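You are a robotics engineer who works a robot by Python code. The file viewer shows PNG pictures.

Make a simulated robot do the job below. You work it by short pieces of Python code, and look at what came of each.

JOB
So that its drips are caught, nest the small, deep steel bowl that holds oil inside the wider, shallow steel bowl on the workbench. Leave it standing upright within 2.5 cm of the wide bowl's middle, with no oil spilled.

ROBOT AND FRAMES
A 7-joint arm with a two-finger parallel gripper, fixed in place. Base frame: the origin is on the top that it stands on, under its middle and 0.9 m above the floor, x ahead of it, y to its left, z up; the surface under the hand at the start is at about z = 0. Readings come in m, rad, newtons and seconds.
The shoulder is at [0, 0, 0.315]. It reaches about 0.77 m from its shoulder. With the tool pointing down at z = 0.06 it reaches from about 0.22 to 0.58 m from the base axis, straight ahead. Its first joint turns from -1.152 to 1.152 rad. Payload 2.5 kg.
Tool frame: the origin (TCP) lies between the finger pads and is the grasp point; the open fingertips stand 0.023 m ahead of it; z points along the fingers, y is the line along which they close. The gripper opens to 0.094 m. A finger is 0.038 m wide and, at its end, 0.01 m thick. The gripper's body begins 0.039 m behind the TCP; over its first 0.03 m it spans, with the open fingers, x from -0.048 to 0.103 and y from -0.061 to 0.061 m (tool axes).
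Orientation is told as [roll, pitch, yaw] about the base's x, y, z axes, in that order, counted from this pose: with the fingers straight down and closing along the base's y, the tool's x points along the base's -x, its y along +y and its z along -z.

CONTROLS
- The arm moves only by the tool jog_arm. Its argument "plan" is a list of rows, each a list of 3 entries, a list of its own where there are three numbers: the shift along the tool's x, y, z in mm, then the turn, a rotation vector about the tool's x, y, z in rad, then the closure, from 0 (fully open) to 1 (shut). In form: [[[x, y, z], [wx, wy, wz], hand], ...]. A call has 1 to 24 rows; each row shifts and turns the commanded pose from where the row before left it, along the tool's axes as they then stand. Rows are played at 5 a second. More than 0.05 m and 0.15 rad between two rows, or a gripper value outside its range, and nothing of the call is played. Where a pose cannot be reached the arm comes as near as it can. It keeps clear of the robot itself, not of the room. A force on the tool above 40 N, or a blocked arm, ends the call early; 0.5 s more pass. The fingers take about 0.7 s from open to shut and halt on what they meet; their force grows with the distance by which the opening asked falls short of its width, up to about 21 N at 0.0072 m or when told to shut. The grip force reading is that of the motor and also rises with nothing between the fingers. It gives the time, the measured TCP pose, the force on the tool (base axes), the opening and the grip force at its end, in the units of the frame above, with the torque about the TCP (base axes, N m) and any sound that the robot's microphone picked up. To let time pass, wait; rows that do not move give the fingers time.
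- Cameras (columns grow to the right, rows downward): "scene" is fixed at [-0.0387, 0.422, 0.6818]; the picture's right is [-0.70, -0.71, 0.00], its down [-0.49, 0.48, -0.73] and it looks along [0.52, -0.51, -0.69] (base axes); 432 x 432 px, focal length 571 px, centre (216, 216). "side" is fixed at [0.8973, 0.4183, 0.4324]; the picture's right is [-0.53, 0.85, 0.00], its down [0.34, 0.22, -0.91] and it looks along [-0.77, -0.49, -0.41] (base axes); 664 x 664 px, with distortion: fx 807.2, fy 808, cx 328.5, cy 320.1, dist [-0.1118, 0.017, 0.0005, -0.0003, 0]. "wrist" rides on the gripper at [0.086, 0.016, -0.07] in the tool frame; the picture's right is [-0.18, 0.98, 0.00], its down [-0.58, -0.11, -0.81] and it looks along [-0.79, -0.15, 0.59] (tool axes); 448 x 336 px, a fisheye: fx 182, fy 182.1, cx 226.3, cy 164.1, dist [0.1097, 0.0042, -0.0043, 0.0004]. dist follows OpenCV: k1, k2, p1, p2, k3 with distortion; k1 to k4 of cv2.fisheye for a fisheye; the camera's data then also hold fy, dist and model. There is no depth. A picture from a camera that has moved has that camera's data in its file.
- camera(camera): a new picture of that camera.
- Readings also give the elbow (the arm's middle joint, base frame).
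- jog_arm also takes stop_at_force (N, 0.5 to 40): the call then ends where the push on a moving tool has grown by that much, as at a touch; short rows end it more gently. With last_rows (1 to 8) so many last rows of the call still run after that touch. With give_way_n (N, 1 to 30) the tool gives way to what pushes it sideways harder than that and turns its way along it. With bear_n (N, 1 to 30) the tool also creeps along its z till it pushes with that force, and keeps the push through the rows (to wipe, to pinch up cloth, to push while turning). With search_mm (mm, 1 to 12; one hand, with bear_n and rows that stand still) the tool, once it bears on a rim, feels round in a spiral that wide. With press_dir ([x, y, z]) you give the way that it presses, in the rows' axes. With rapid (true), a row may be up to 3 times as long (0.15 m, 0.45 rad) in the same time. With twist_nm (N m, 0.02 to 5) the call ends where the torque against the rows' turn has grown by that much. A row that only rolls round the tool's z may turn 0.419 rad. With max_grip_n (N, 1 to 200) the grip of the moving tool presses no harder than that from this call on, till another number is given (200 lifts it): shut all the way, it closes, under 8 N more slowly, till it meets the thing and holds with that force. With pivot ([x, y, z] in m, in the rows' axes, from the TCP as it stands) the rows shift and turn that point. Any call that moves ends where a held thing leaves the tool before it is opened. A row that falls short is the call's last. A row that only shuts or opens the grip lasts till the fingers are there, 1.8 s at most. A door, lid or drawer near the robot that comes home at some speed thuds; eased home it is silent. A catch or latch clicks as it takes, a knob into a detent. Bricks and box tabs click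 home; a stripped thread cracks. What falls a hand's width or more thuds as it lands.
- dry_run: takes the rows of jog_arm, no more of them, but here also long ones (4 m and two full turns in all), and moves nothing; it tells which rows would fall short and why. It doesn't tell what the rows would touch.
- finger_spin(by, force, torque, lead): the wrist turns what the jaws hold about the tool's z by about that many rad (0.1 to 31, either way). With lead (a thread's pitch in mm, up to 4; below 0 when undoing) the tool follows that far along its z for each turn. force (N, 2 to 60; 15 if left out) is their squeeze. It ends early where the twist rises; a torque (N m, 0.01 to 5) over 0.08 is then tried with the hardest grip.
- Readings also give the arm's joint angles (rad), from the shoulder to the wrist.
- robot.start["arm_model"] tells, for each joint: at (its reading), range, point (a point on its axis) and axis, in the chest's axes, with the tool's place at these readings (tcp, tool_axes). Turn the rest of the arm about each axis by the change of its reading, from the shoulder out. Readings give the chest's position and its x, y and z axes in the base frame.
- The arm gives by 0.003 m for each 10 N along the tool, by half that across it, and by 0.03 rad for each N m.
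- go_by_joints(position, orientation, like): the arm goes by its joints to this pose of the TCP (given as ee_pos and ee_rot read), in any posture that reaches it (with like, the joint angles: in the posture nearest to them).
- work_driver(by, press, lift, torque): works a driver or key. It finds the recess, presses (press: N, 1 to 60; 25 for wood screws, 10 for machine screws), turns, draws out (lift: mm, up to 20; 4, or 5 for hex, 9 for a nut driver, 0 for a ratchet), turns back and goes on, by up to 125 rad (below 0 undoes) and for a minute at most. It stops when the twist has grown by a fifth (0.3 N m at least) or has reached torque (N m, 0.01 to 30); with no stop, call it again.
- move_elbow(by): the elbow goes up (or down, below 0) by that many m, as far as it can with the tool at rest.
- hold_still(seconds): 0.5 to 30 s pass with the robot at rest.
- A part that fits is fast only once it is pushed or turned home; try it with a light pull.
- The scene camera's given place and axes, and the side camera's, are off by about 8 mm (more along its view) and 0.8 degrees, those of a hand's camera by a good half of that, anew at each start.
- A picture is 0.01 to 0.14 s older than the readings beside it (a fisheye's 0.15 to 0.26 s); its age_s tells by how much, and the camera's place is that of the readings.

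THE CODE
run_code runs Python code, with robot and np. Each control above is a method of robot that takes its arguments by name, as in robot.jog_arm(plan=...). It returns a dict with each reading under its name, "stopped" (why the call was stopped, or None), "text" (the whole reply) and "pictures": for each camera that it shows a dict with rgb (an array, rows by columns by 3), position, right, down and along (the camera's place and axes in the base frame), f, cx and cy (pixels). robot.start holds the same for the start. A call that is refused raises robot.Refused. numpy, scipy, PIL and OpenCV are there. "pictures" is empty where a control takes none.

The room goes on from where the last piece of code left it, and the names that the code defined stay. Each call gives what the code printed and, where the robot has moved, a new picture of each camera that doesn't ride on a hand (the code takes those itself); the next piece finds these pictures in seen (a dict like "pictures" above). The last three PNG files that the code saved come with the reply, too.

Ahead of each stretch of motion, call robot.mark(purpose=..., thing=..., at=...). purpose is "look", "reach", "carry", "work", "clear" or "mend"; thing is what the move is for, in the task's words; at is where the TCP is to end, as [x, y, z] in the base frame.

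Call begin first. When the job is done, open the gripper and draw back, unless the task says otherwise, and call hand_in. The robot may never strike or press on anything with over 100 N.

Request:
begin()

```text
The code runs in /workdir/runs/start0.
time_s: 0.0
ee_pos: [0.4422, -0.0527, 0.2997]
ee_rot: [0.001, 0.0, -0.001]
ft_force: [-0.4, 0.0, -0.5]
torque: [0.01, 0.0, 0.02]
width: 0.0941
grip_force: 0.1
joint angles: [0.119, 0.473, -0.002, 1.524, 0.002, 1.145, -0.122]
elbow: [0.1615, -0.0197, 0.5725]
chest position: [0.0004, 0.0007, 0.3156]
chest axes: [[1.0, 0.0, 0.0], [0.0, 1.0, 0.0], [0.0, 0.0, 1.0]]
at 0 s; pictures: scene, side
```

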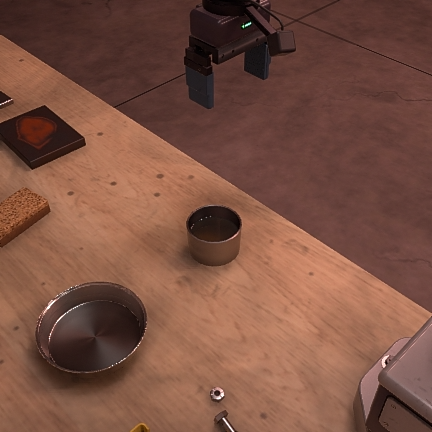

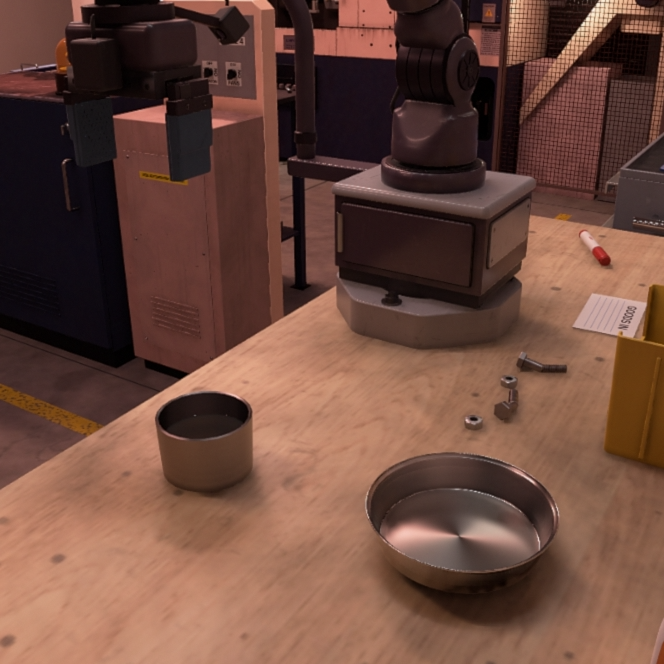

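```python
from PIL import Image
import cv2
print(robot.start.keys())
print(robot.start['arm_model'])
P=robot.start['pictures']
for k,v in P.items(): print(k,{a:b for a,b in v.items() if a!='rgb'})
w=robot.camera(camera='wrist')
print(w['text'])
W0=w['pictures']['wrist']
print({a:b for a,b in W0.items() if a!='rgb'})
def crop(p,x0,y0,x1,y1,s,name):
    im=Image.fromarray(np.asarray(p['rgb']).astype(np.uint8)).crop((x0,y0,x1,y1)).resize(((x1-x0)*s,(y1-y0)*s),Image.BICUBIC); im.save(name)
crop(W0,0,0,448,336,2,'w.png')
crop(P['scene'],170,190,260,280,10,'a.png')
crop(P['side'],140,375,270,505,7,'b.png')
```

```text
dict_keys(['stopped', 'text', 'time_s', 'ee_pos', 'ee_rot', 'ft_force', 'torque', 'width', 'grip_force', 'joint angles', 'elbow', 'chest position', 'chest axes', 'pictures', 'arm_model'])
{'at': [0.11886, 0.47264, -0.00262, 1.52367, 0.00122, 1.14529, -0.12165], 'range': [[-1.11701, 1.11701], [-1.46608, 2.05949], [-2.56563, 2.56563], [0.03491, 2.56563], [-2.86234, 2.86234], [-2.00713, 2.00713], [-3.00197, 3.00197]], 'point': [[0.0, 0.0, -0.115], [0.0, 0.0, 0.0], [0.0407, -0.0049, 0.0801], [0.1598, -0.0191, 0.2547], [0.2578, -0.0311, 0.2399], [0.4422, -0.0536, 0.1557], [0.4422, -0.0536, 0.0917]], 'axis': [[0.0, 0.0, -1.0], [0.1185, 0.993, 0.0], [0.4521, -0.054, 0.8903], [0.1208, 0.9927, -0.0012], [0.904, -0.1105, -0.4129], [0.1213, 0.9926, 0.0], [-0.0001, 0.0, -1.0]], 'slides': [False, False, False, False, False, False, False], 'tcp': [0.4422, -0.0536, -0.0153], 'tool_axes': [[-1.0, 0.0, 0.0001], [0.0, 1.0, 0.0], [-0.0001, 0.0, -1.0]]}
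scene {'position': array([-0.0387,  0.422 ,  0.6818]), 'right': array([-0.6998, -0.7143,  0.    ]), 'down': array([-0.4913,  0.4813, -0.7259]), 'along': array([ 0.5185, -0.508 , -0.6878]), 'f': 570.8, 'cx': 216.0, 'cy': 216.0, 'age_s': 0.045}
wrist {'position': array([ 0.3574, -0.038 ,  0.3692]), 'right': array([ 0.1841,  0.9829, -0.0026]), 'down': array([ 0.581 , -0.1067,  0.8069]), 'along': array([ 0.7928, -0.15  , -0.5908]), 'f': 182.0, 'cx': 226.3, 'cy': 164.1, 'fy': 182.1, 'dist': array([ 0.1097,  0.0042, -0.0043,  0.0004]), 'model': 'fisheye', 'age_s': 0.167}
side {'position': array([0.8973, 0.4183, 0.4324]), 'right': array([-0.5341,  0.8454,  0.    ]), 'down': array([ 0.3438,  0.2172, -0.9136]), 'along': array([-0.7723, -0.488 , -0.4067]), 'f': 807.2, 'cx': 328.5, 'cy': 320.1, 'fy': 808.0, 'dist': array([-0.1118,  0.017 ,  0.0005, -0.0003,  0.    ]), 'model': 'radial', 'age_s': 0.072}
taken
{'position': array([ 0.3574, -0.038 ,  0.3692]), 'right': array([ 0.1841,  0.9829, -0.0026]), 'down': array([ 0.581 , -0.1067,  0.8069]), 'along': array([ 0.7928, -0.15  , -0.5908]), 'f': 182.0, 'cx': 226.3, 'cy': 164.1, 'fy': 182.1, 'dist': array([ 0.1097,  0.0042, -0.0043,  0.0004]), 'model': 'fisheye', 'age_s': 0.167}
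at 0 s; pictures: w.png, a.png, b.png
```

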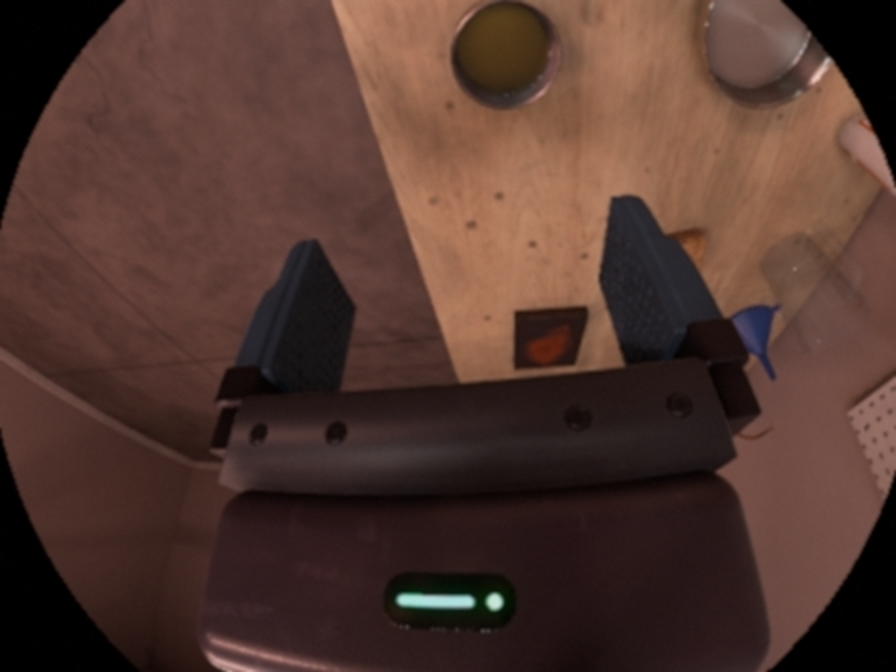

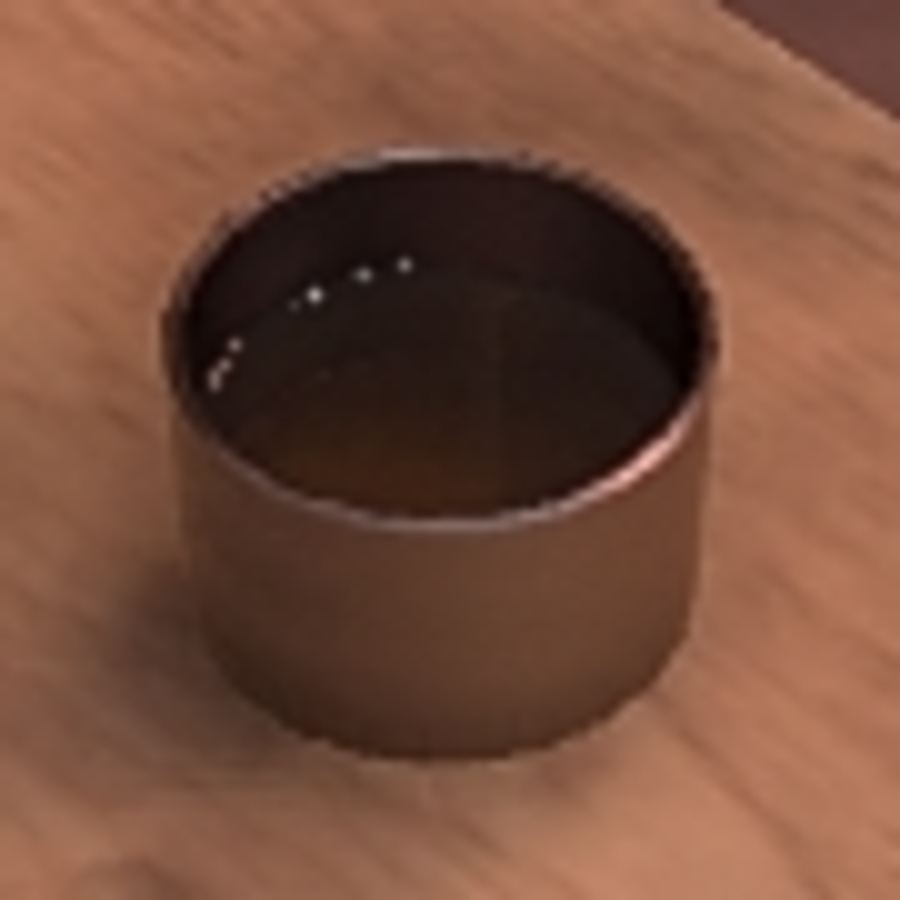

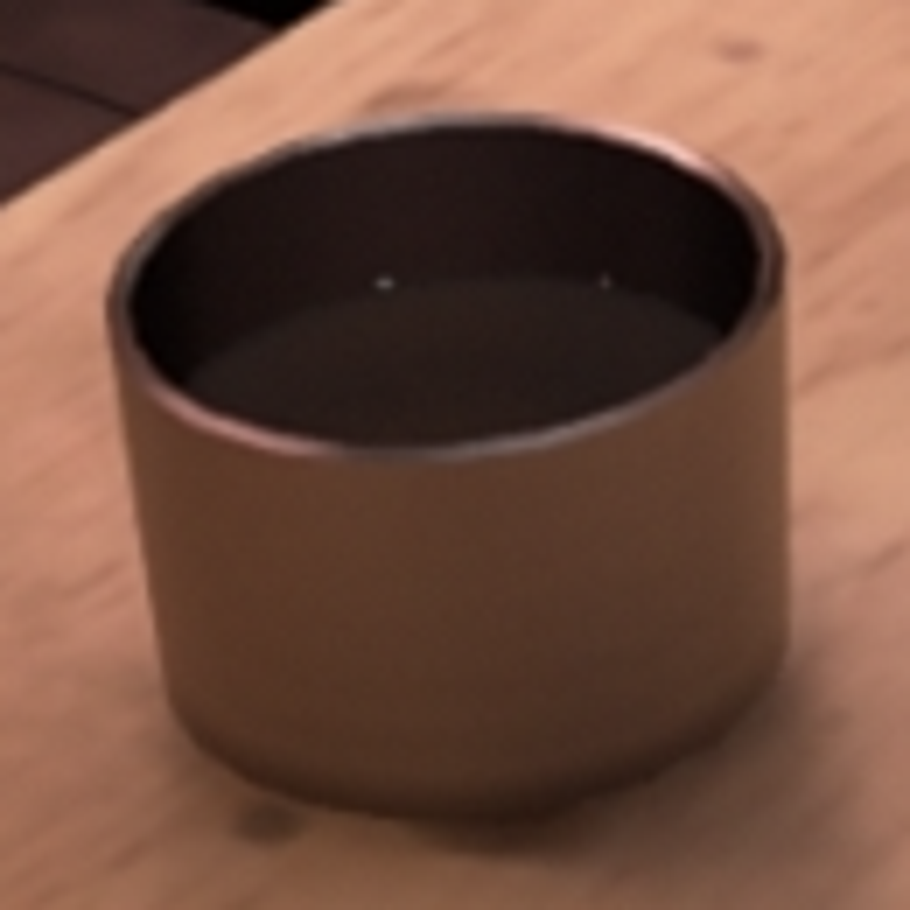

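```python
crop(W0,210,0,300,70,10,'w.png')
crop(P['scene'],25,270,160,390,7,'a.png')
crop(P['side'],355,440,570,605,5,'b.png')
```

```text
at 0 s; pictures: w.png, a.png, b.png
```

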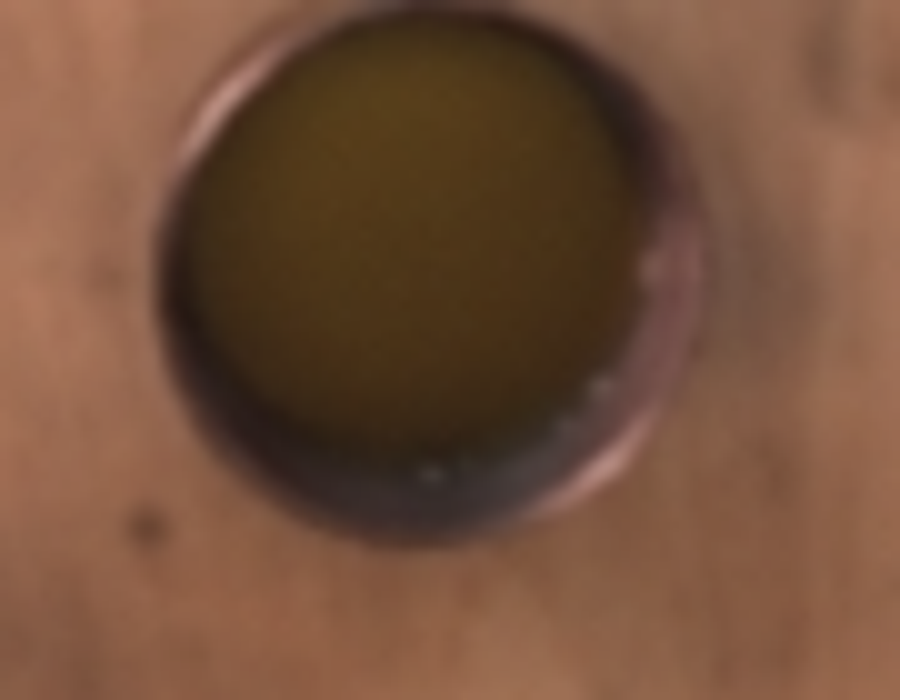

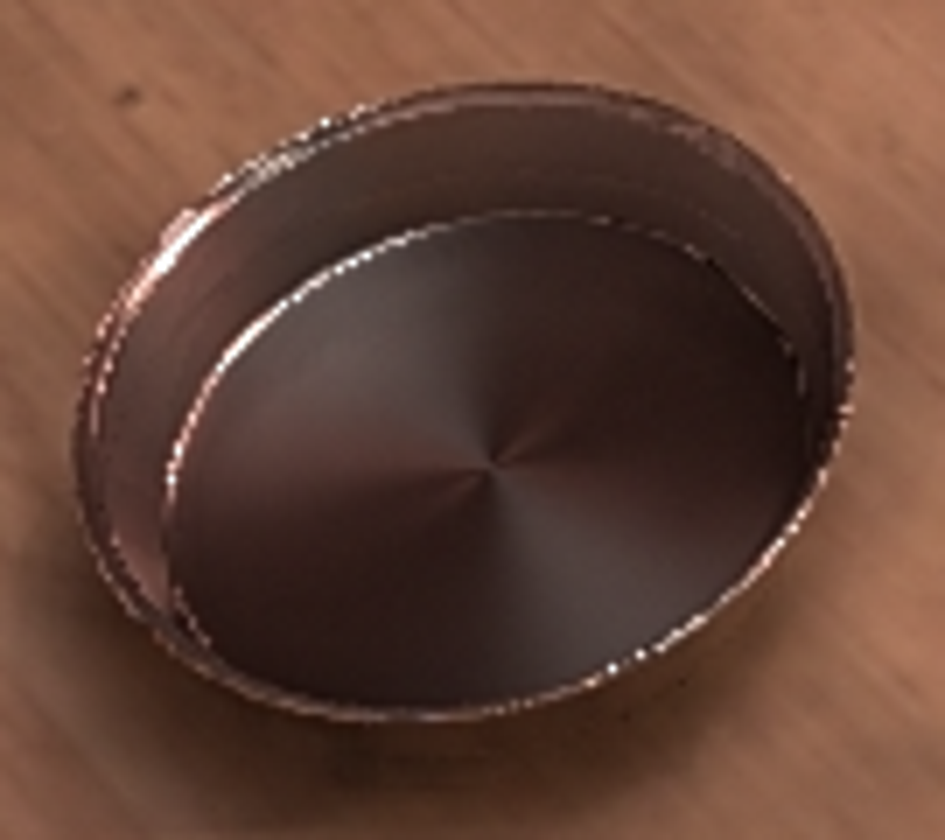

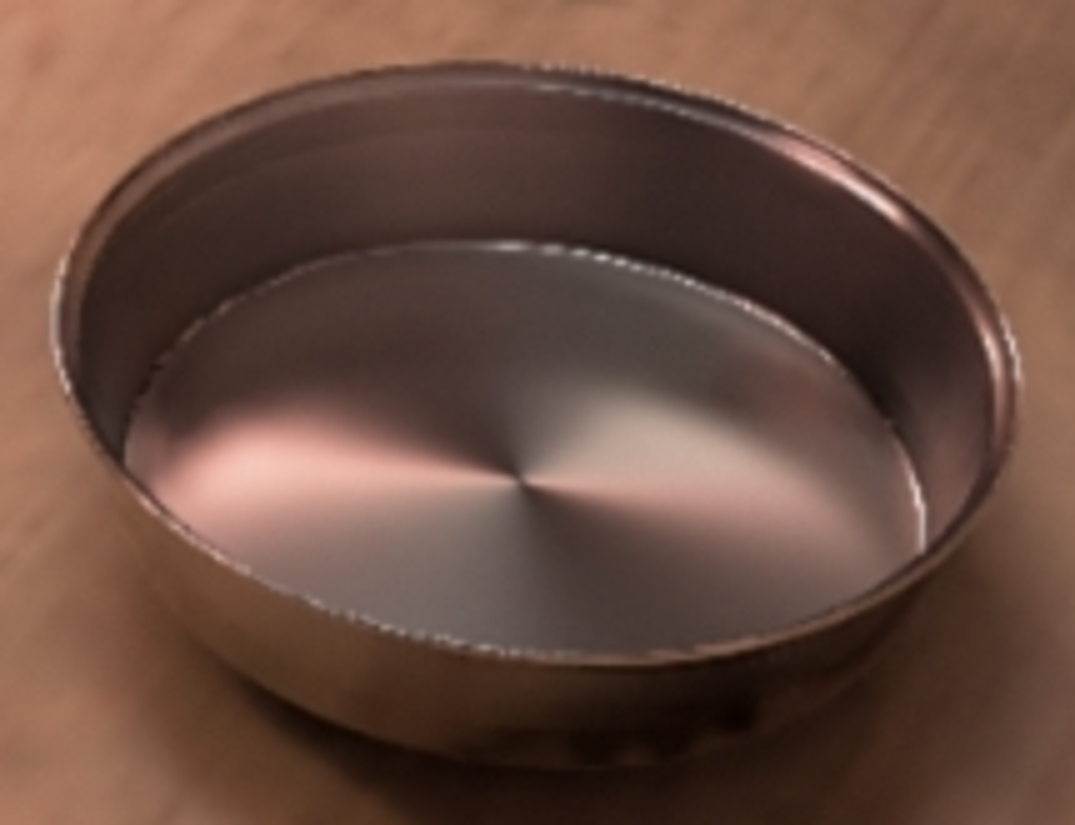

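```python
from scipy.optimize import least_squares
from scipy.spatial.transform import Rotation as Rot
def Kof(c): return np.array([[c['f'],0,c['cx']],[0,c.get('fy',c['f']),c['cy']],[0,0,1.]])
def Rof(c): return np.array([c['right'],c['down'],c['along']]).T
def rays(c,uv):
    uv=np.asarray(uv,float).reshape(-1,1,2)
    m=c.get('model')
    if m=='fisheye': n=cv2.fisheye.undistortPoints(uv,Kof(c),np.array(c['dist'],float))
    elif m: n=cv2.undistortPoints(uv,Kof(c),np.array(c['dist'],float))
    else: n=cv2.undistortPoints(uv,Kof(c),None)
    n=n.reshape(-1,2); d=np.c_[n,np.ones(len(n))]@Rof(c).T
    return d/np.linalg.norm(d,axis=1)[:,None]
def proj(c,X):
    X=(np.asarray(X,float).reshape(-1,3)-c['position'])@Rof(c)
    m=c.get('model')
    if m=='fisheye': return cv2.fisheye.projectPoints(X.reshape(-1,1,3),np.zeros(3),np.zeros(3),Kof(c),np.array(c['dist'],float))[0].reshape(-1,2)
    return cv2.projectPoints(X,np.zeros(3),np.zeros(3),Kof(c),np.array(c['dist'],float) if m else None)[0].reshape(-1,2)
def onz(c,uv,z):
    d=rays(c,uv); t=(z-c['position'][2])/d[:,2]; return c['position']+d*t[:,None]
def tri(obs):
    A=np.zeros((3,3));b=np.zeros(3)
    for c,uv in obs:
        d=rays(c,uv)[0];M=np.eye(3)-np.outer(d,d);A+=M;b+=M@c['position']
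    X=np.linalg.solve(A,b)
    return X,[np.linalg.norm(np.cross(X-c['position'],rays(c,uv)[0])) for c,uv in obs]
def uc(pts,x0,y0,s): return np.array(pts,float)/s+[x0-.5,y0-.5]
def circ(p):
    r=least_squares(lambda q:np.hypot(p[:,0]-q[0],p[:,1]-q[1])-q[2],[p[:,0].mean(),p[:,1].mean(),.04]); return r.x.round(4),round(np.std(r.fun),5)
sc,sd=P['scene'],P['side']
s_sc=uc([(162,335),(200,245),(300,172),(440,146),(580,175),(680,250),(718,345),(680,450),(570,514),(440,534),(300,510),(195,435)],170,190,10)
s_sd=uc([(107,305),(150,225),(280,150),(470,111),(630,122),(740,180),(786,265),(750,345),(620,425),(430,463),(280,450),(150,395)],140,375,7)
s_w=uc([(153,280),(185,140),(290,30),(600,55),(680,170),(708,280),(670,410),(560,510),(420,549),(270,500),(190,410)],210,0,10)
b_sc=uc([(72,450),(105,315),(200,198),(350,112),(530,82),(700,120),(810,215),(855,360),(815,505),(700,630),(560,700),(410,724),(250,695),(125,605)],25,270,7)
b_sd=uc([(50,315),(95,205),(230,108),(460,60),(700,92),(880,175),(990,290),(1023,400),(970,530),(830,625),(620,665),(400,638),(200,552),(90,440)],355,440,5)
for z in [.04,.05,.055,.06,.065,.07]:
    print(z,circ(onz(sc,s_sc,z)),circ(onz(sd,s_sd,z)),circ(onz(W0,s_w,z)))
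for z in [.02,.03,.04,.05]:
    print(z,circ(onz(sc,b_sc,z)),circ(onz(sd,b_sd,z)))
c1=uc([(493,468)],25,270,7);c2=uc([(522,482)],355,440,5)
print(tri([(sc,c1),(sd,c2)]),onz(sc,c1,.002),onz(sd,c2,.002))
bs_sc=uc([(215,660),(300,730),(450,762),(590,725),(680,640)],170,190,10)
bs_sd=uc([(185,735),(280,795),(430,820),(600,795),(740,715)],140,375,7)
for z in [0,.005]:print(circ(onz(sc,bs_sc,z)),circ(onz(sd,bs_sd,z)))
```

```text
0.04 (array([ 0.4362, -0.0376,  0.045 ]), np.float64(0.00049)) (array([ 0.4011, -0.0355,  0.0462]), np.float64(0.0006)) (array([ 0.4405, -0.0111,  0.0453]), np.float64(0.0007))
0.05 (array([ 0.4288, -0.0305,  0.0443]), np.float64(0.00048)) (array([ 0.4137, -0.024 ,  0.0451]), np.float64(0.00058)) (array([ 0.438 , -0.0119,  0.0439]), np.float64(0.00068))
0.055 (array([ 0.4251, -0.0269,  0.0439]), np.float64(0.00048)) (array([ 0.4201, -0.0182,  0.0445]), np.float64(0.00058)) (array([ 0.4367, -0.0123,  0.0432]), np.float64(0.00067))
0.06 (array([ 0.4214, -0.0233,  0.0436]), np.float64(0.00047)) (array([ 0.4264, -0.0124,  0.0439]), np.float64(0.00057)) (array([ 0.4355, -0.0127,  0.0425]), np.float64(0.00066))
0.065 (array([ 0.4177, -0.0197,  0.0432]), np.float64(0.00047)) (array([ 0.4327, -0.0066,  0.0433]), np.float64(0.00056)) (array([ 0.4342, -0.0131,  0.0418]), np.float64(0.00065))
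0.07 (array([ 0.414 , -0.0161,  0.0429]), np.float64(0.00046)) (array([ 0.439 , -0.0008,  0.0427]), np.float64(0.00055)) (array([ 0.433 , -0.0136,  0.0411]), np.float64(0.00064))
0.02 (array([0.4254, 0.2126, 0.0778]), np.float64(0.00044)) (array([0.3762, 0.2199, 0.0809]), np.float64(0.0006))
0.03 (array([0.4184, 0.2158, 0.0767]), np.float64(0.00043)) (array([0.3889, 0.2248, 0.079 ]), np.float64(0.00059))
0.04 (array([0.4114, 0.219 , 0.0755]), np.float64(0.00043)) (array([0.4015, 0.2296, 0.077 ]), np.float64(0.00057))
0.05 (array([0.4044, 0.2221, 0.0743]), np.float64(0.00042)) (array([0.4141, 0.2344, 0.0751]), np.float64(0.00056))
(array([0.40602953, 0.22599834, 0.01538975]), [np.float64(0.005858109618344664), np.float64(0.005858109618344666)]) [[0.41673567 0.21583895 0.002     ]] [[0.39218394 0.22640597 0.002     ]]
(array([ 0.4257, -0.0276,  0.0416]), np.float64(0.00012)) (array([ 0.421 , -0.018 ,  0.0421]), np.float64(7e-05))
(array([ 0.4223, -0.0243,  0.0413]), np.float64(0.00012)) (array([ 0.4265, -0.013 ,  0.0416]), np.float64(7e-05))
at 0 s; pictures: none, as the robot has not moved
```

```python
def Rtool(rot): return Rot.from_euler('xyz',rot).as_matrix()@np.diag([-1.,1,-1])
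def fing(st,w=None):
    w=st['width'] if w is None else w
    R=Rtool(st['ee_rot']);p=np.array(st['ee_pos'])
    pts=[[x,s*(w/2+t),.023] for s in(-1,1) for t in (0,.01) for x in(-.019,.019)]
    return p+np.array(pts)@R.T
def crop2(p,x0,y0,x1,y1,s,name,pts=None,g=1.0):
    a=np.asarray(p['rgb']).astype(float)/255
    a=(a**g*255).astype(np.uint8)
    im=np.array(Image.fromarray(a).crop((x0,y0,x1,y1)).resize(((x1-x0)*s,(y1-y0)*s),Image.BICUBIC))
    if pts is not None:
        for u,v in pts: cv2.circle(im,(int((u-x0+.5)*s),int((v-y0+.5)*s)),2,(0,255,0),-1)
    Image.fromarray(im).save(name)
S0=robot.start
F=fing(S0)
crop2(sc,175,20,305,120,8,'a.png',proj(sc,F),.6)
crop2(sd,55,70,225,195,6,'b.png',proj(sd,F),.6)
crop2(W0,100,80,390,230,4,'w.png',proj(W0,F),.6)
```

```text
at 0 s; pictures: a.png, b.png, w.png
```

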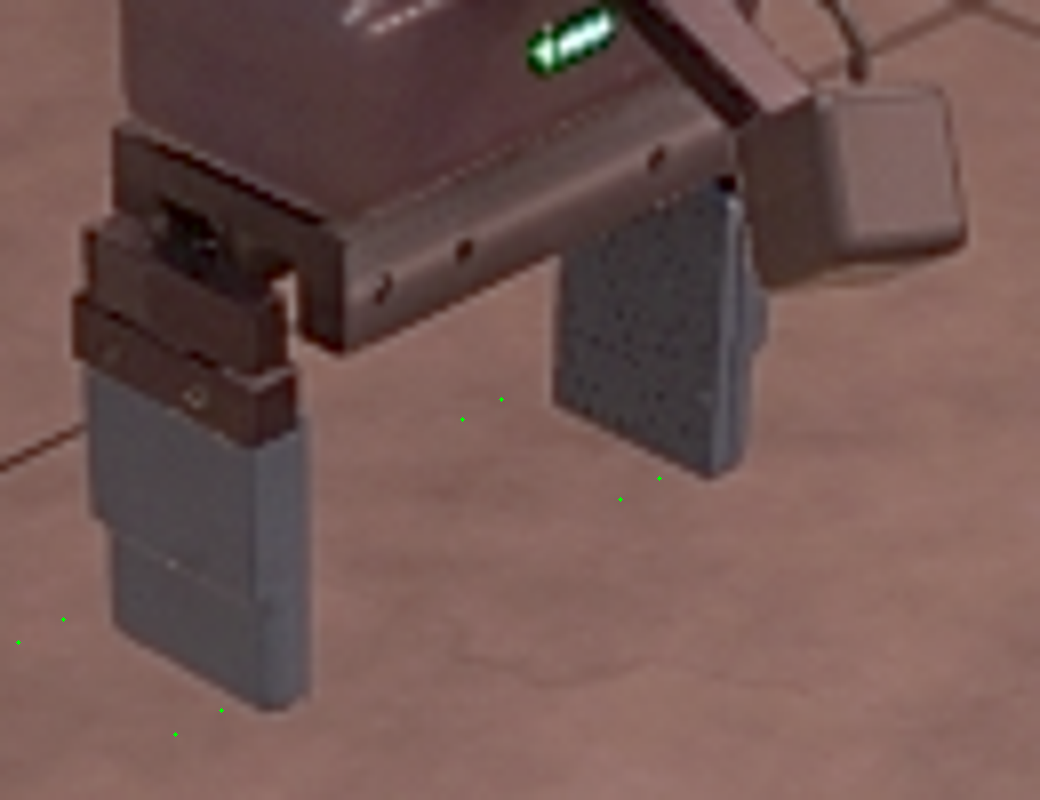

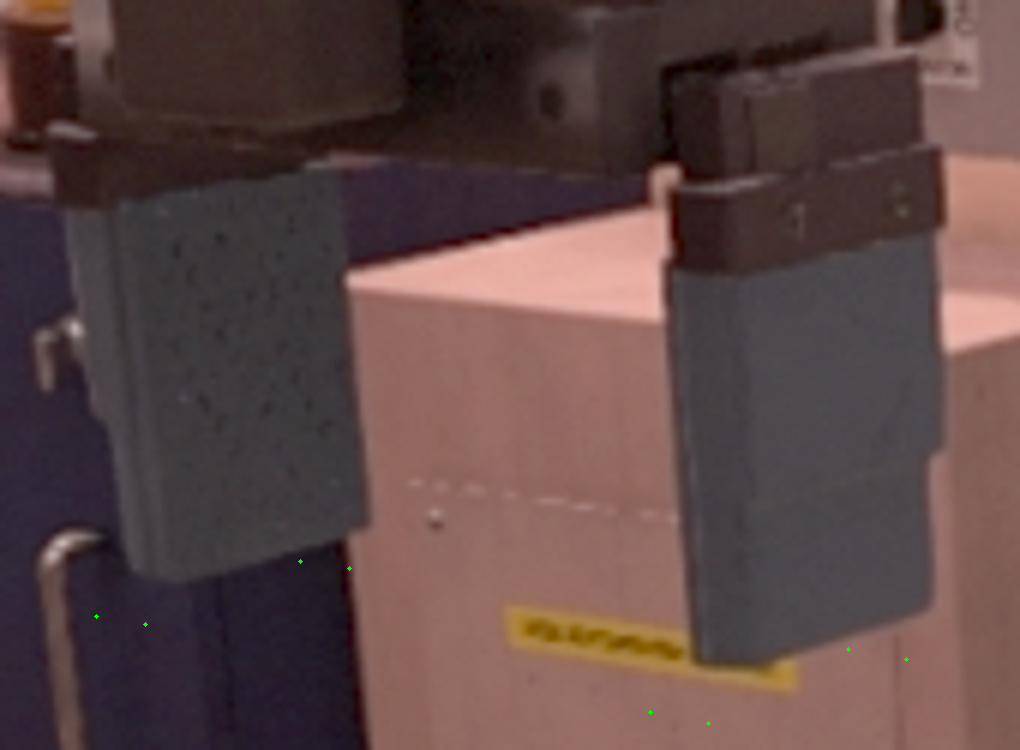

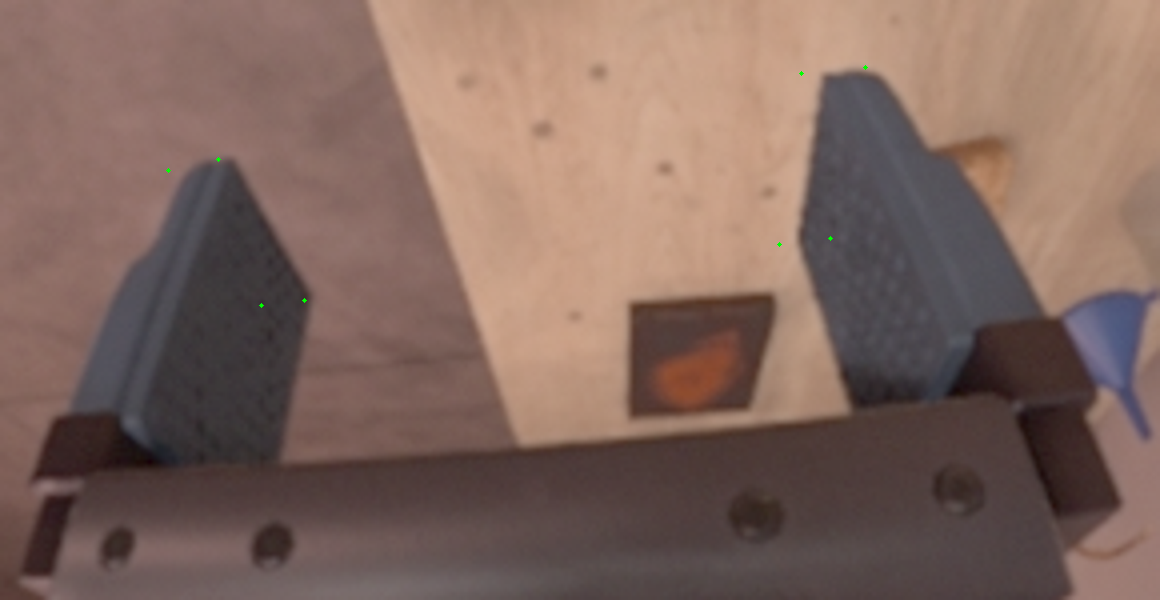

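```python
def ortho(c,name,xr=(0.15,0.85),yr=(-0.25,0.45),res=.0007,z=0):
    xs=np.arange(xr[1],xr[0],-res);ys=np.arange(yr[1],yr[0],-res)
    X,Y=np.meshgrid(xs,ys,indexing='ij')
    uv=proj(c,np.c_[X.ravel(),Y.ravel(),np.full(X.size,z)]).reshape(*X.shape,2).astype(np.float32)
    im=cv2.remap(np.asarray(c['rgb']).astype(np.uint8),uv[...,0],uv[...,1],cv2.INTER_CUBIC)
    Image.fromarray(im).save(name);return uv
UVsc=ortho(sc,'a.png');UVsd=ortho(sd,'b.png');UVw=ortho(W0,'w.png')
```

```text
at 0 s; pictures: a.png, b.png, w.png
```

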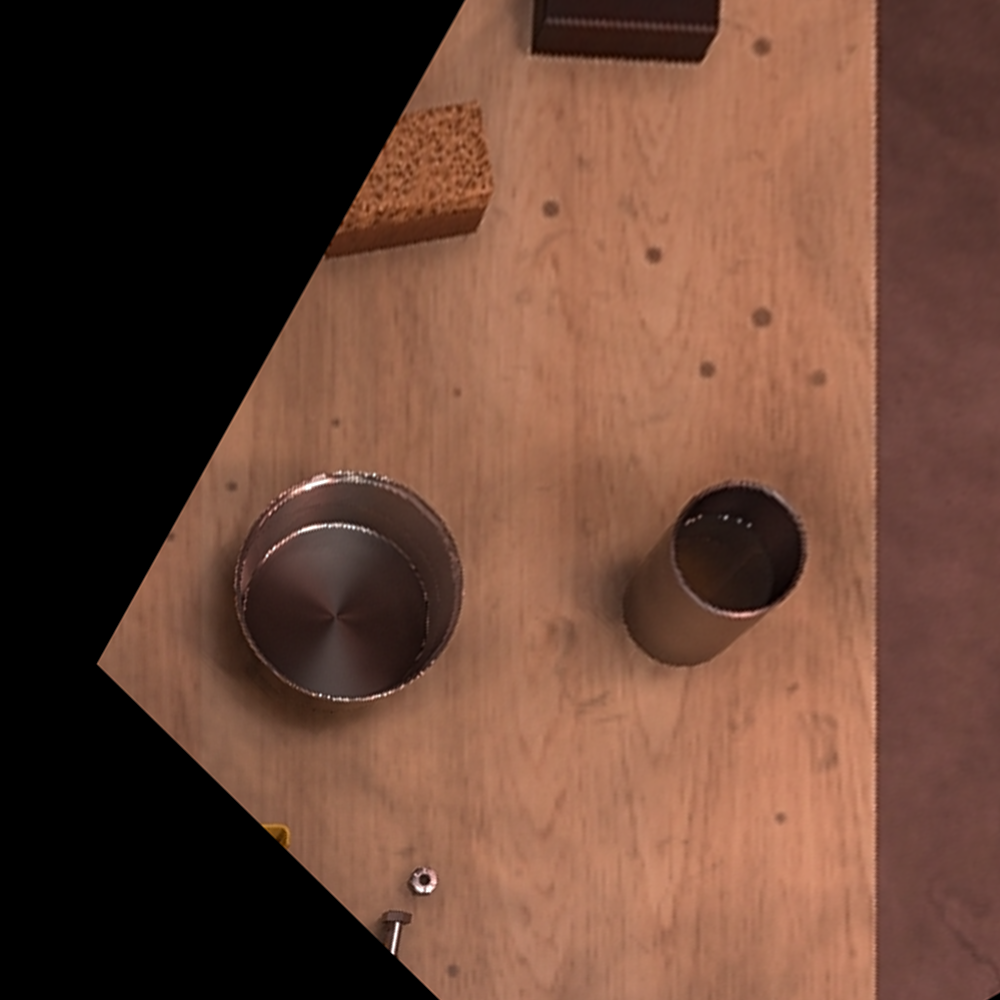

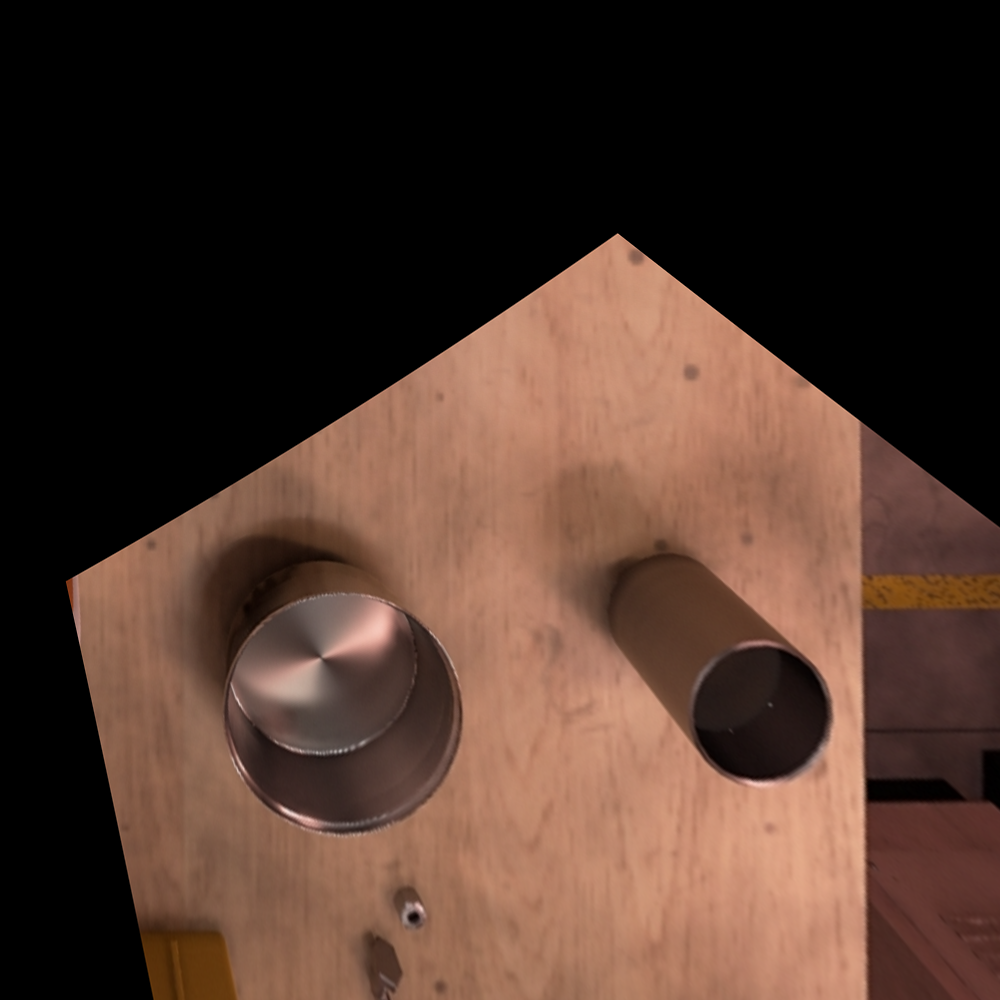

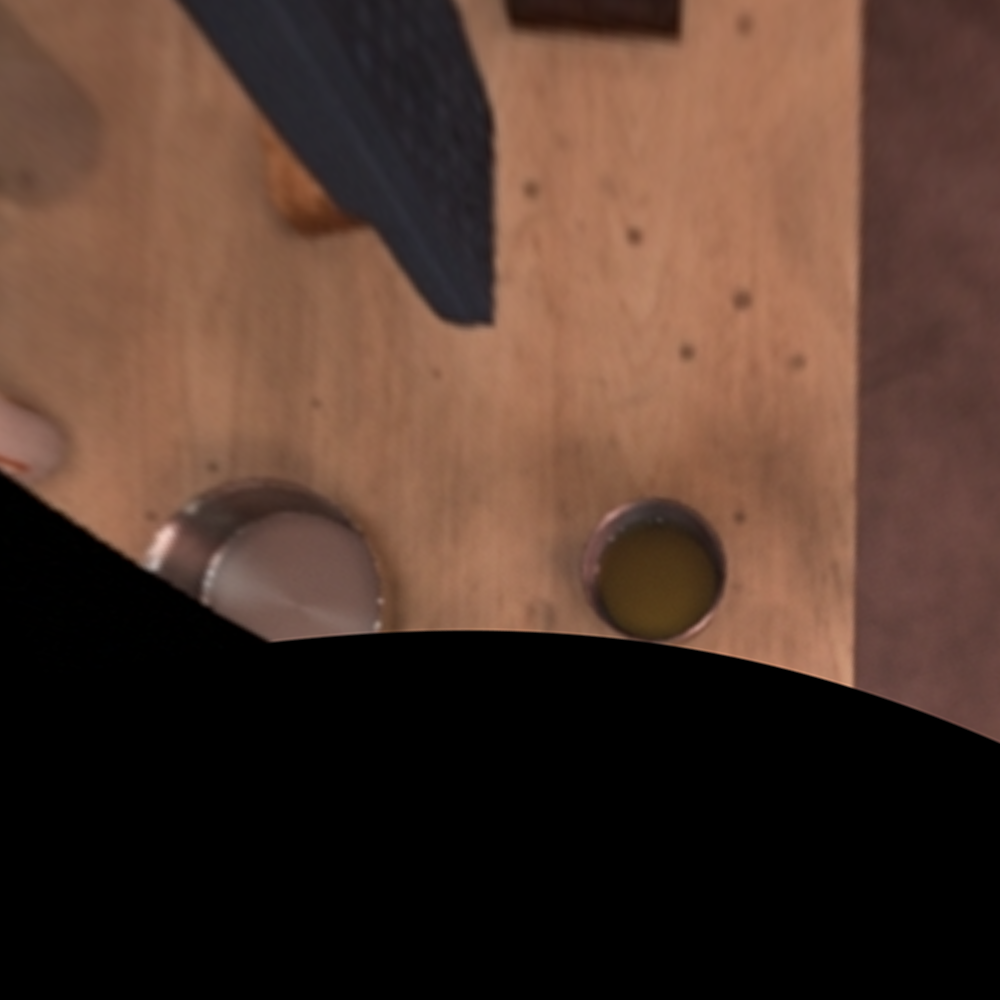

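```python
kn={'scene':{0:(762,47),1:(551,209),2:(654,255),3:(762,317),4:(707,370),5:(818,378),6:(457,393),7:(335,423),8:(232,486),9:(171,537),10:(781,818),11:(453,971)},
'side':{2:(636,257),4:(691,373),6:(439,397),9:(151,545),10:(770,828),11:(440,987),12:(747,539)},
'w0':{0:(744,24),1:(531,189),2:(634,236),3:(742,299),4:(687,352),5:(797,361),6:(437,374),7:(316,403),8:(213,467),9:(151,515),12:(740,517)}}
UV={'scene':UVsc,'side':UVsd,'w0':UVw}
KN=[(c,i,UV[c][p[1],p[0]].astype(float)) for c in kn for i,p in kn[c].items()]
cams={'scene':sc,'side':sd,'w0':W0}
# finger corners: idx 0:(-y,inner,x-) 1:(-y,inner,x+) 2,3 outer ; 4,5 (+y inner) 6,7 outer
FO=[('scene',F[0],uc([(553,403)],175,20,8)[0],1),('scene',F[1],uc([(712,481)],175,20,8)[0],1),('scene',F[5],uc([(312,697)],175,20,8)[0],1),('scene',F[6],uc([(110,628)],175,20,8)[0],.7),('scene',F[7],uc([(266,718)],175,20,8)[0],.7),
('side',F[0],uc([(178,584)],55,70,6)[0],.7),('side',F[1],uc([(370,527)],55,70,6)[0],1),('side',F[4],uc([(694,661)],55,70,6)[0],1),('side',F[7],uc([(936,612)],55,70,6)[0],.5),
('w0',F[1],uc([(233,158)],100,80,4)[0],1),('w0',F[0],uc([(313,295)],100,80,4)[0],1),('w0',F[5],uc([(822,74)],100,80,4)[0],1),('w0',F[4],uc([(798,241)],100,80,4)[0],1)]
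CUP=[('scene',s_sc),('side',s_sd),('w0',s_w)]
BOWL=[('scene',b_sc),('side',b_sd)]
CEN=[('scene',c1[0]),('side',c2[0])]
def adj(c,d):
    R=Rof(c);u,_,vt=np.linalg.svd(R);R=u@vt
    R2=R@Rot.from_rotvec(d[3:]).as_matrix();o=dict(c)
    o['position']=c['position']+R@d[:3];o['right'],o['down'],o['along']=R2.T;return o
def getc(q): return {k:adj(c,q[0:6] if k=='scene' else q[6:12] if k=='side' else q[12:18]) for k,c in cams.items()}
def res(q):
    C=getc(q);r=[]
    r+=list(q[0:6]/[.006,.006,.01,.01,.01,.01])+list(q[6:12]/[.006,.006,.01,.01,.01,.01])+list(q[12:18]/[.003,.003,.005,.006,.006,.006])
    cup=q[18:22];bw=q[22:26];zf=q[26];z0=q[27];K=q[28:].reshape(-1,2)
    r+=[z0/.001,(zf-.003)/.003]
    for c,i,uv in KN: r+=list((proj(C[c],[*K[i],z0])[0]-uv)/.5)
    for c,X,uv,w in FO: r+=list((proj(C[c],X)[0]-uv)/.7*w)
    for ob,L in((cup,CUP),(bw,BOWL)):
        for c,uv in L:
            p=onz(C[c],uv,ob[2]);r+=list((np.hypot(p[:,0]-ob[0],p[:,1]-ob[1])-ob[3])/.0008)
    for c,uv in CEN: r+=list((proj(C[c],[bw[0],bw[1],zf])[0]-uv)/.5)
    return np.array(r)
K0=np.zeros((13,2))
for c,i,uv in KN:K0[i]=onz(cams[c],uv,0)[0,:2]
q0=np.r_[np.zeros(18),.425,-.015,.06,.043,.41,.22,.04,.076,.003,0,K0.ravel()]
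def fit(q0):
    r=least_squares(res,q0,x_scale=.01);q=r.x
    sg=np.sqrt(np.diag(np.linalg.inv(r.jac.T@r.jac)))
    np.set_printoptions(precision=4,suppress=True,linewidth=150)
    print('rms',np.sqrt(np.mean(r.fun**2)),abs(r.fun).max());print(q[:18].reshape(3,6));print('cup',q[18:22],sg[18:22]);print('bowl',q[22:28],sg[22:28]);return q
q=fit(q0);C=getc(q)
for c,X,uv,w in FO: print(c,proj(C[c],X)[0]-uv)
for z in [0,.003]:print(circ(onz(C['scene'],bs_sc,z)),circ(onz(C['side'],bs_sd,z)))
fl=uc([(125,450),(185,335),(330,255),(510,243),(700,282),(840,370),(922,510)],355,440,5)
print('floor',circ(onz(C['side'],fl,q[26])))
oil=uc([(200,372),(300,312),(470,280),(620,290),(715,332)],140,375,7)
for z in [.03,.035,.04]:print('oil',z,circ(onz(C['side'],oil,z)))
```

```text
rms 0.6512158087006721 2.898597283609731
[[-0.0142  0.0006  0.0035 -0.0013 -0.0011  0.0006]
 [-0.0059  0.0038  0.     -0.0057  0.0004  0.0082]
 [-0.0033  0.0016  0.001   0.0111  0.0042 -0.0033]]
cup [ 0.434  -0.0146  0.0549  0.0435] [0.0005 0.0006 0.0007 0.0002]
bowl [0.4196 0.2302 0.0415 0.0749 0.0117 0.0001] [0.0011 0.0012 0.0008 0.0003 0.0009 0.0008]
scene [-0.5925  0.2161]
scene [-0.3336  0.4669]
scene [ 0.2285 -0.0626]
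scene [-0.2577  0.0924]
scene [0.3434 0.3296]
side [-0.1566 -0.69  ]
side [ 1.4887 -0.5823]
side [-1.1459  0.1282]
side [ 0.9281 -0.834 ]
w0 [ 0.1029 -0.658 ]
w0 [0.8356 1.0751]
w0 [-0.3533 -0.5765]
w0 [-0.9962  0.8329]
(array([ 0.4349, -0.0153,  0.0414]), np.float64(0.00011)) (array([ 0.4339, -0.0156,  0.0418]), np.float64(0.00011))
(array([ 0.4328, -0.0133,  0.0412]), np.float64(0.00011)) (array([ 0.4372, -0.0126,  0.0415]), np.float64(0.00011))
floor (array([0.4182, 0.2292, 0.0629]), np.float64(0.00048))
oil 0.03 (array([ 0.4336, -0.0157,  0.0407]), np.float64(0.0003))
oil 0.035 (array([ 0.4395, -0.0103,  0.0402]), np.float64(0.0003))
oil 0.04 (array([ 0.4454, -0.0049,  0.0397]), np.float64(0.00029))
at 0 s; pictures: none, as the robot has not moved
```

```python
ob=uc([(240,672),(380,738),(500,762),(620,768),(740,745)],355,440,5)
for z in [0,.005,.01,.015]:print('outer base',z,circ(onz(C['side'],ob,z)))
def mj(n):
    t=np.linspace(0,1,n+1);return 10*t**3-15*t**4+6*t**5
def rows_from(path,st,hand):
    R=Rtool(st['ee_rot']);d=np.diff(np.asarray(path),axis=0)@R*1000
    h=np.broadcast_to(hand,len(d))
    return [[[float(x) for x in v],[0,0,0],float(k)] for v,k in zip(d,h)]
def line(st,to,n,hand):
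    p=np.array(st['ee_pos']);return rows_from(p+mj(n)[:,None]*(np.array(to)-p),st,hand)
tgt=[.434,-.0146,.098]
robot.mark(purpose='reach',thing='small, deep steel bowl that holds oil',at=tgt)
S1=robot.jog_arm(plan=line(S0,tgt,11,0))
print(S1['text'])
robot.hold_still(seconds=.5) if False else None
W1=robot.camera(camera='wrist')['pictures']['wrist']
print({a:b for a,b in W1.items() if a!='rgb'})
th=np.linspace(0,2*np.pi,48)
def ring(x,y,z,r): return np.c_[x+r*np.cos(th),y+r*np.sin(th),np.full(len(th),z)]
cw=adj(W1,q[12:18])
crop2(W1,90,0,390,220,4,'w.png',proj(cw,np.r_[ring(*q[18:22]),fing(S1)]),.7)
```

```text
outer base 0 (array([0.4027, 0.2242, 0.069 ]), np.float64(0.00019))
outer base 0.005 (array([0.4085, 0.2264, 0.0682]), np.float64(0.00019))
outer base 0.01 (array([0.4143, 0.2286, 0.0674]), np.float64(0.00019))
outer base 0.015 (array([0.4201, 0.2308, 0.0666]), np.float64(0.00019))
time_s: 2.6
ee_pos: [0.4327, -0.0159, 0.098]
ee_rot: [0.001, 0.0, -0.001]
ft_force: [-0.4, 0.0, -0.1]
torque: [-0.01, 0.02, 0.0]
width: 0.0941
grip_force: 0.0
joint angles: [0.04, 0.824, 0.002, 1.705, -0.003, 0.613, -0.035]
elbow: [0.2392, -0.0102, 0.4977]
joints allow a turn about the tool's z of: [3.84, -3.665]
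chest position: [0.0004, 0.0007, 0.3156]
chest axes: [[1.0, 0.0, 0.0], [0.0, 1.0, 0.0], [0.0, 0.0, 1.0]]
{'position': array([0.3476, 0.0007, 0.168 ]), 'right': array([0.1837, 0.983 , 0.0005]), 'down': array([ 0.5816, -0.1091,  0.8061]), 'along': array([ 0.7925, -0.1478, -0.5917]), 'f': 182.0, 'cx': 226.3, 'cy': 164.1, 'fy': 182.1, 'dist': array([ 0.1097,  0.0042, -0.0043,  0.0004]), 'model': 'fisheye', 'age_s': 0.189}
at 3 s; pictures: scene, side, w.png
```

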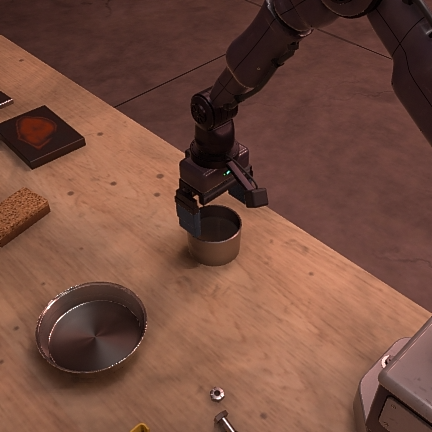

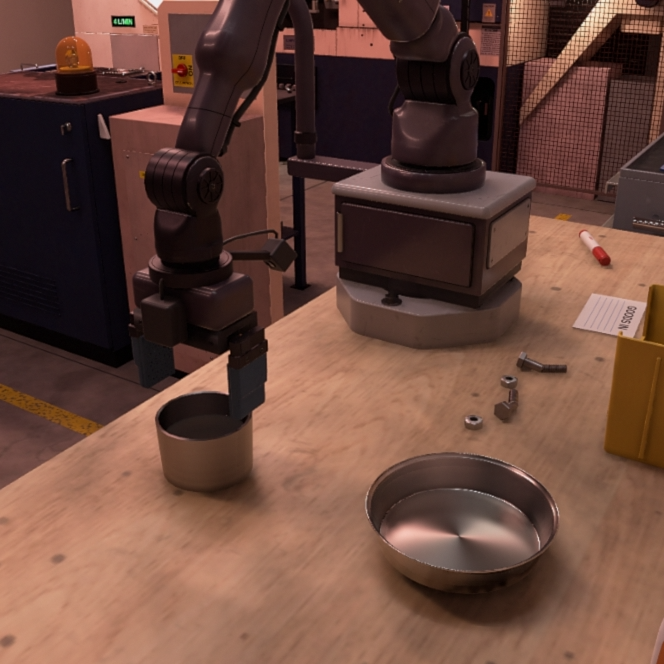

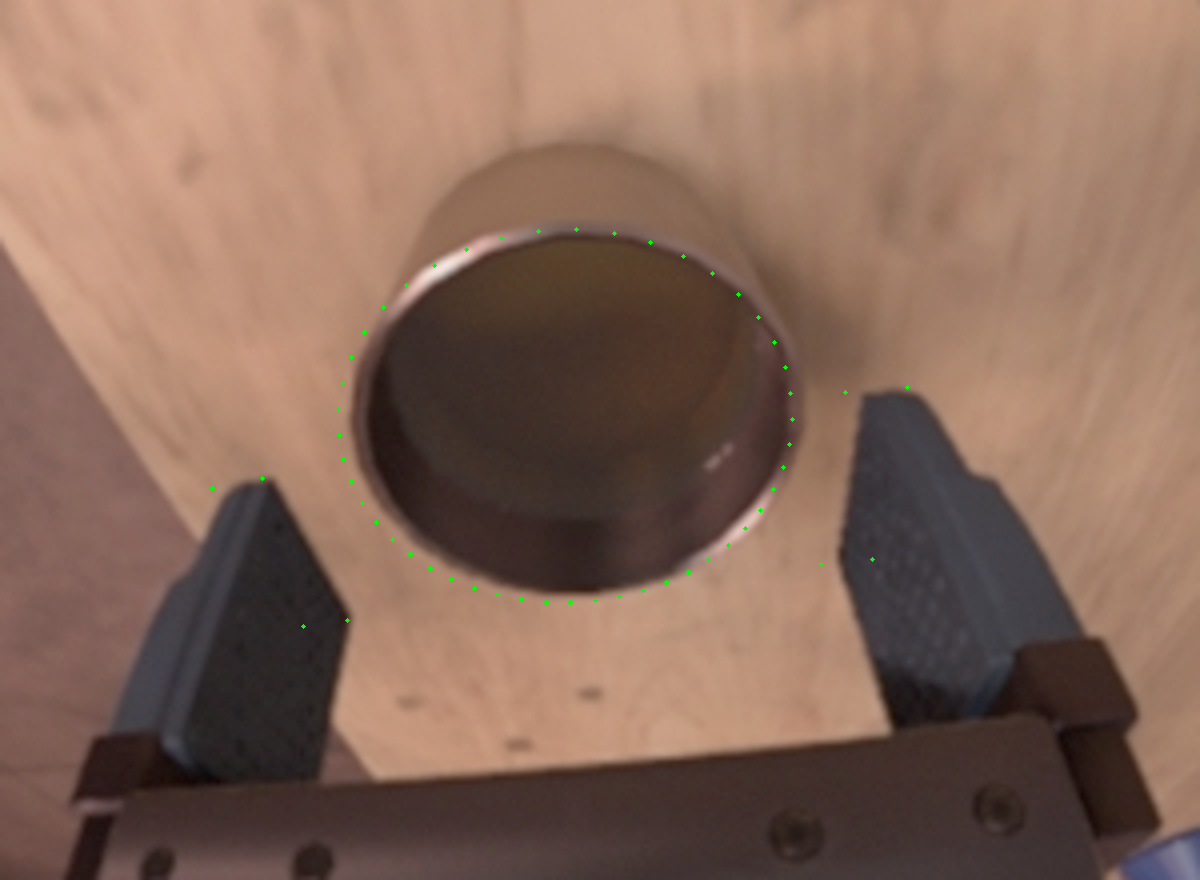

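```python
def carry_cam(c,sa,sb):
    Ra,Rb=Rtool(sa['ee_rot']),Rtool(sb['ee_rot']);M=Rb@Ra.T;o=dict(c)
    o['position']=np.array(sb['ee_pos'])+M@(c['position']-np.array(sa['ee_pos']))
    for k in('right','down','along'):o[k]=M@c[k]
    return o
W1=robot.camera(camera='wrist')['pictures']['wrist']
cw=carry_cam(C['w0'],S0,S1)
s_w1=uc([(351,420),(368,335),(420,270),(500,230),(580,221),(670,238),(745,285),(792,350),(804,420),(780,505),(715,562),(640,590),(570,596),(470,576),(395,520),(362,470)],90,0,4)
for z in [.052,.054,.055,.056,.058]:print(z,circ(onz(cw,s_w1,z)))
print(S1['ee_pos'])
F1=fing(S1)
crop2(W1,90,0,390,220,4,'w.png',proj(cw,np.r_[ring(*q[18:22]),F1]),.7)
crop2(seen['scene'],165,170,275,275,9,'a.png',proj(C['scene'],np.r_[ring(*q[18:22]),F1]),.6)
crop2(seen['side'],120,320,290,500,6,'b.png',proj(C['side'],np.r_[ring(*q[18:22]),F1]),.6)
```

```text
0.052 (array([ 0.4351, -0.0143,  0.0443]), np.float64(0.00065))
0.054 (array([ 0.4336, -0.0142,  0.0435]), np.float64(0.00064))
0.055 (array([ 0.4329, -0.0141,  0.0431]), np.float64(0.00064))
0.056 (array([ 0.4321, -0.014 ,  0.0428]), np.float64(0.00063))
0.058 (array([ 0.4307, -0.0138,  0.042 ]), np.float64(0.00062))
[0.4327, -0.0159, 0.098]
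at 3 s; pictures: w.png, a.png, b.png
```

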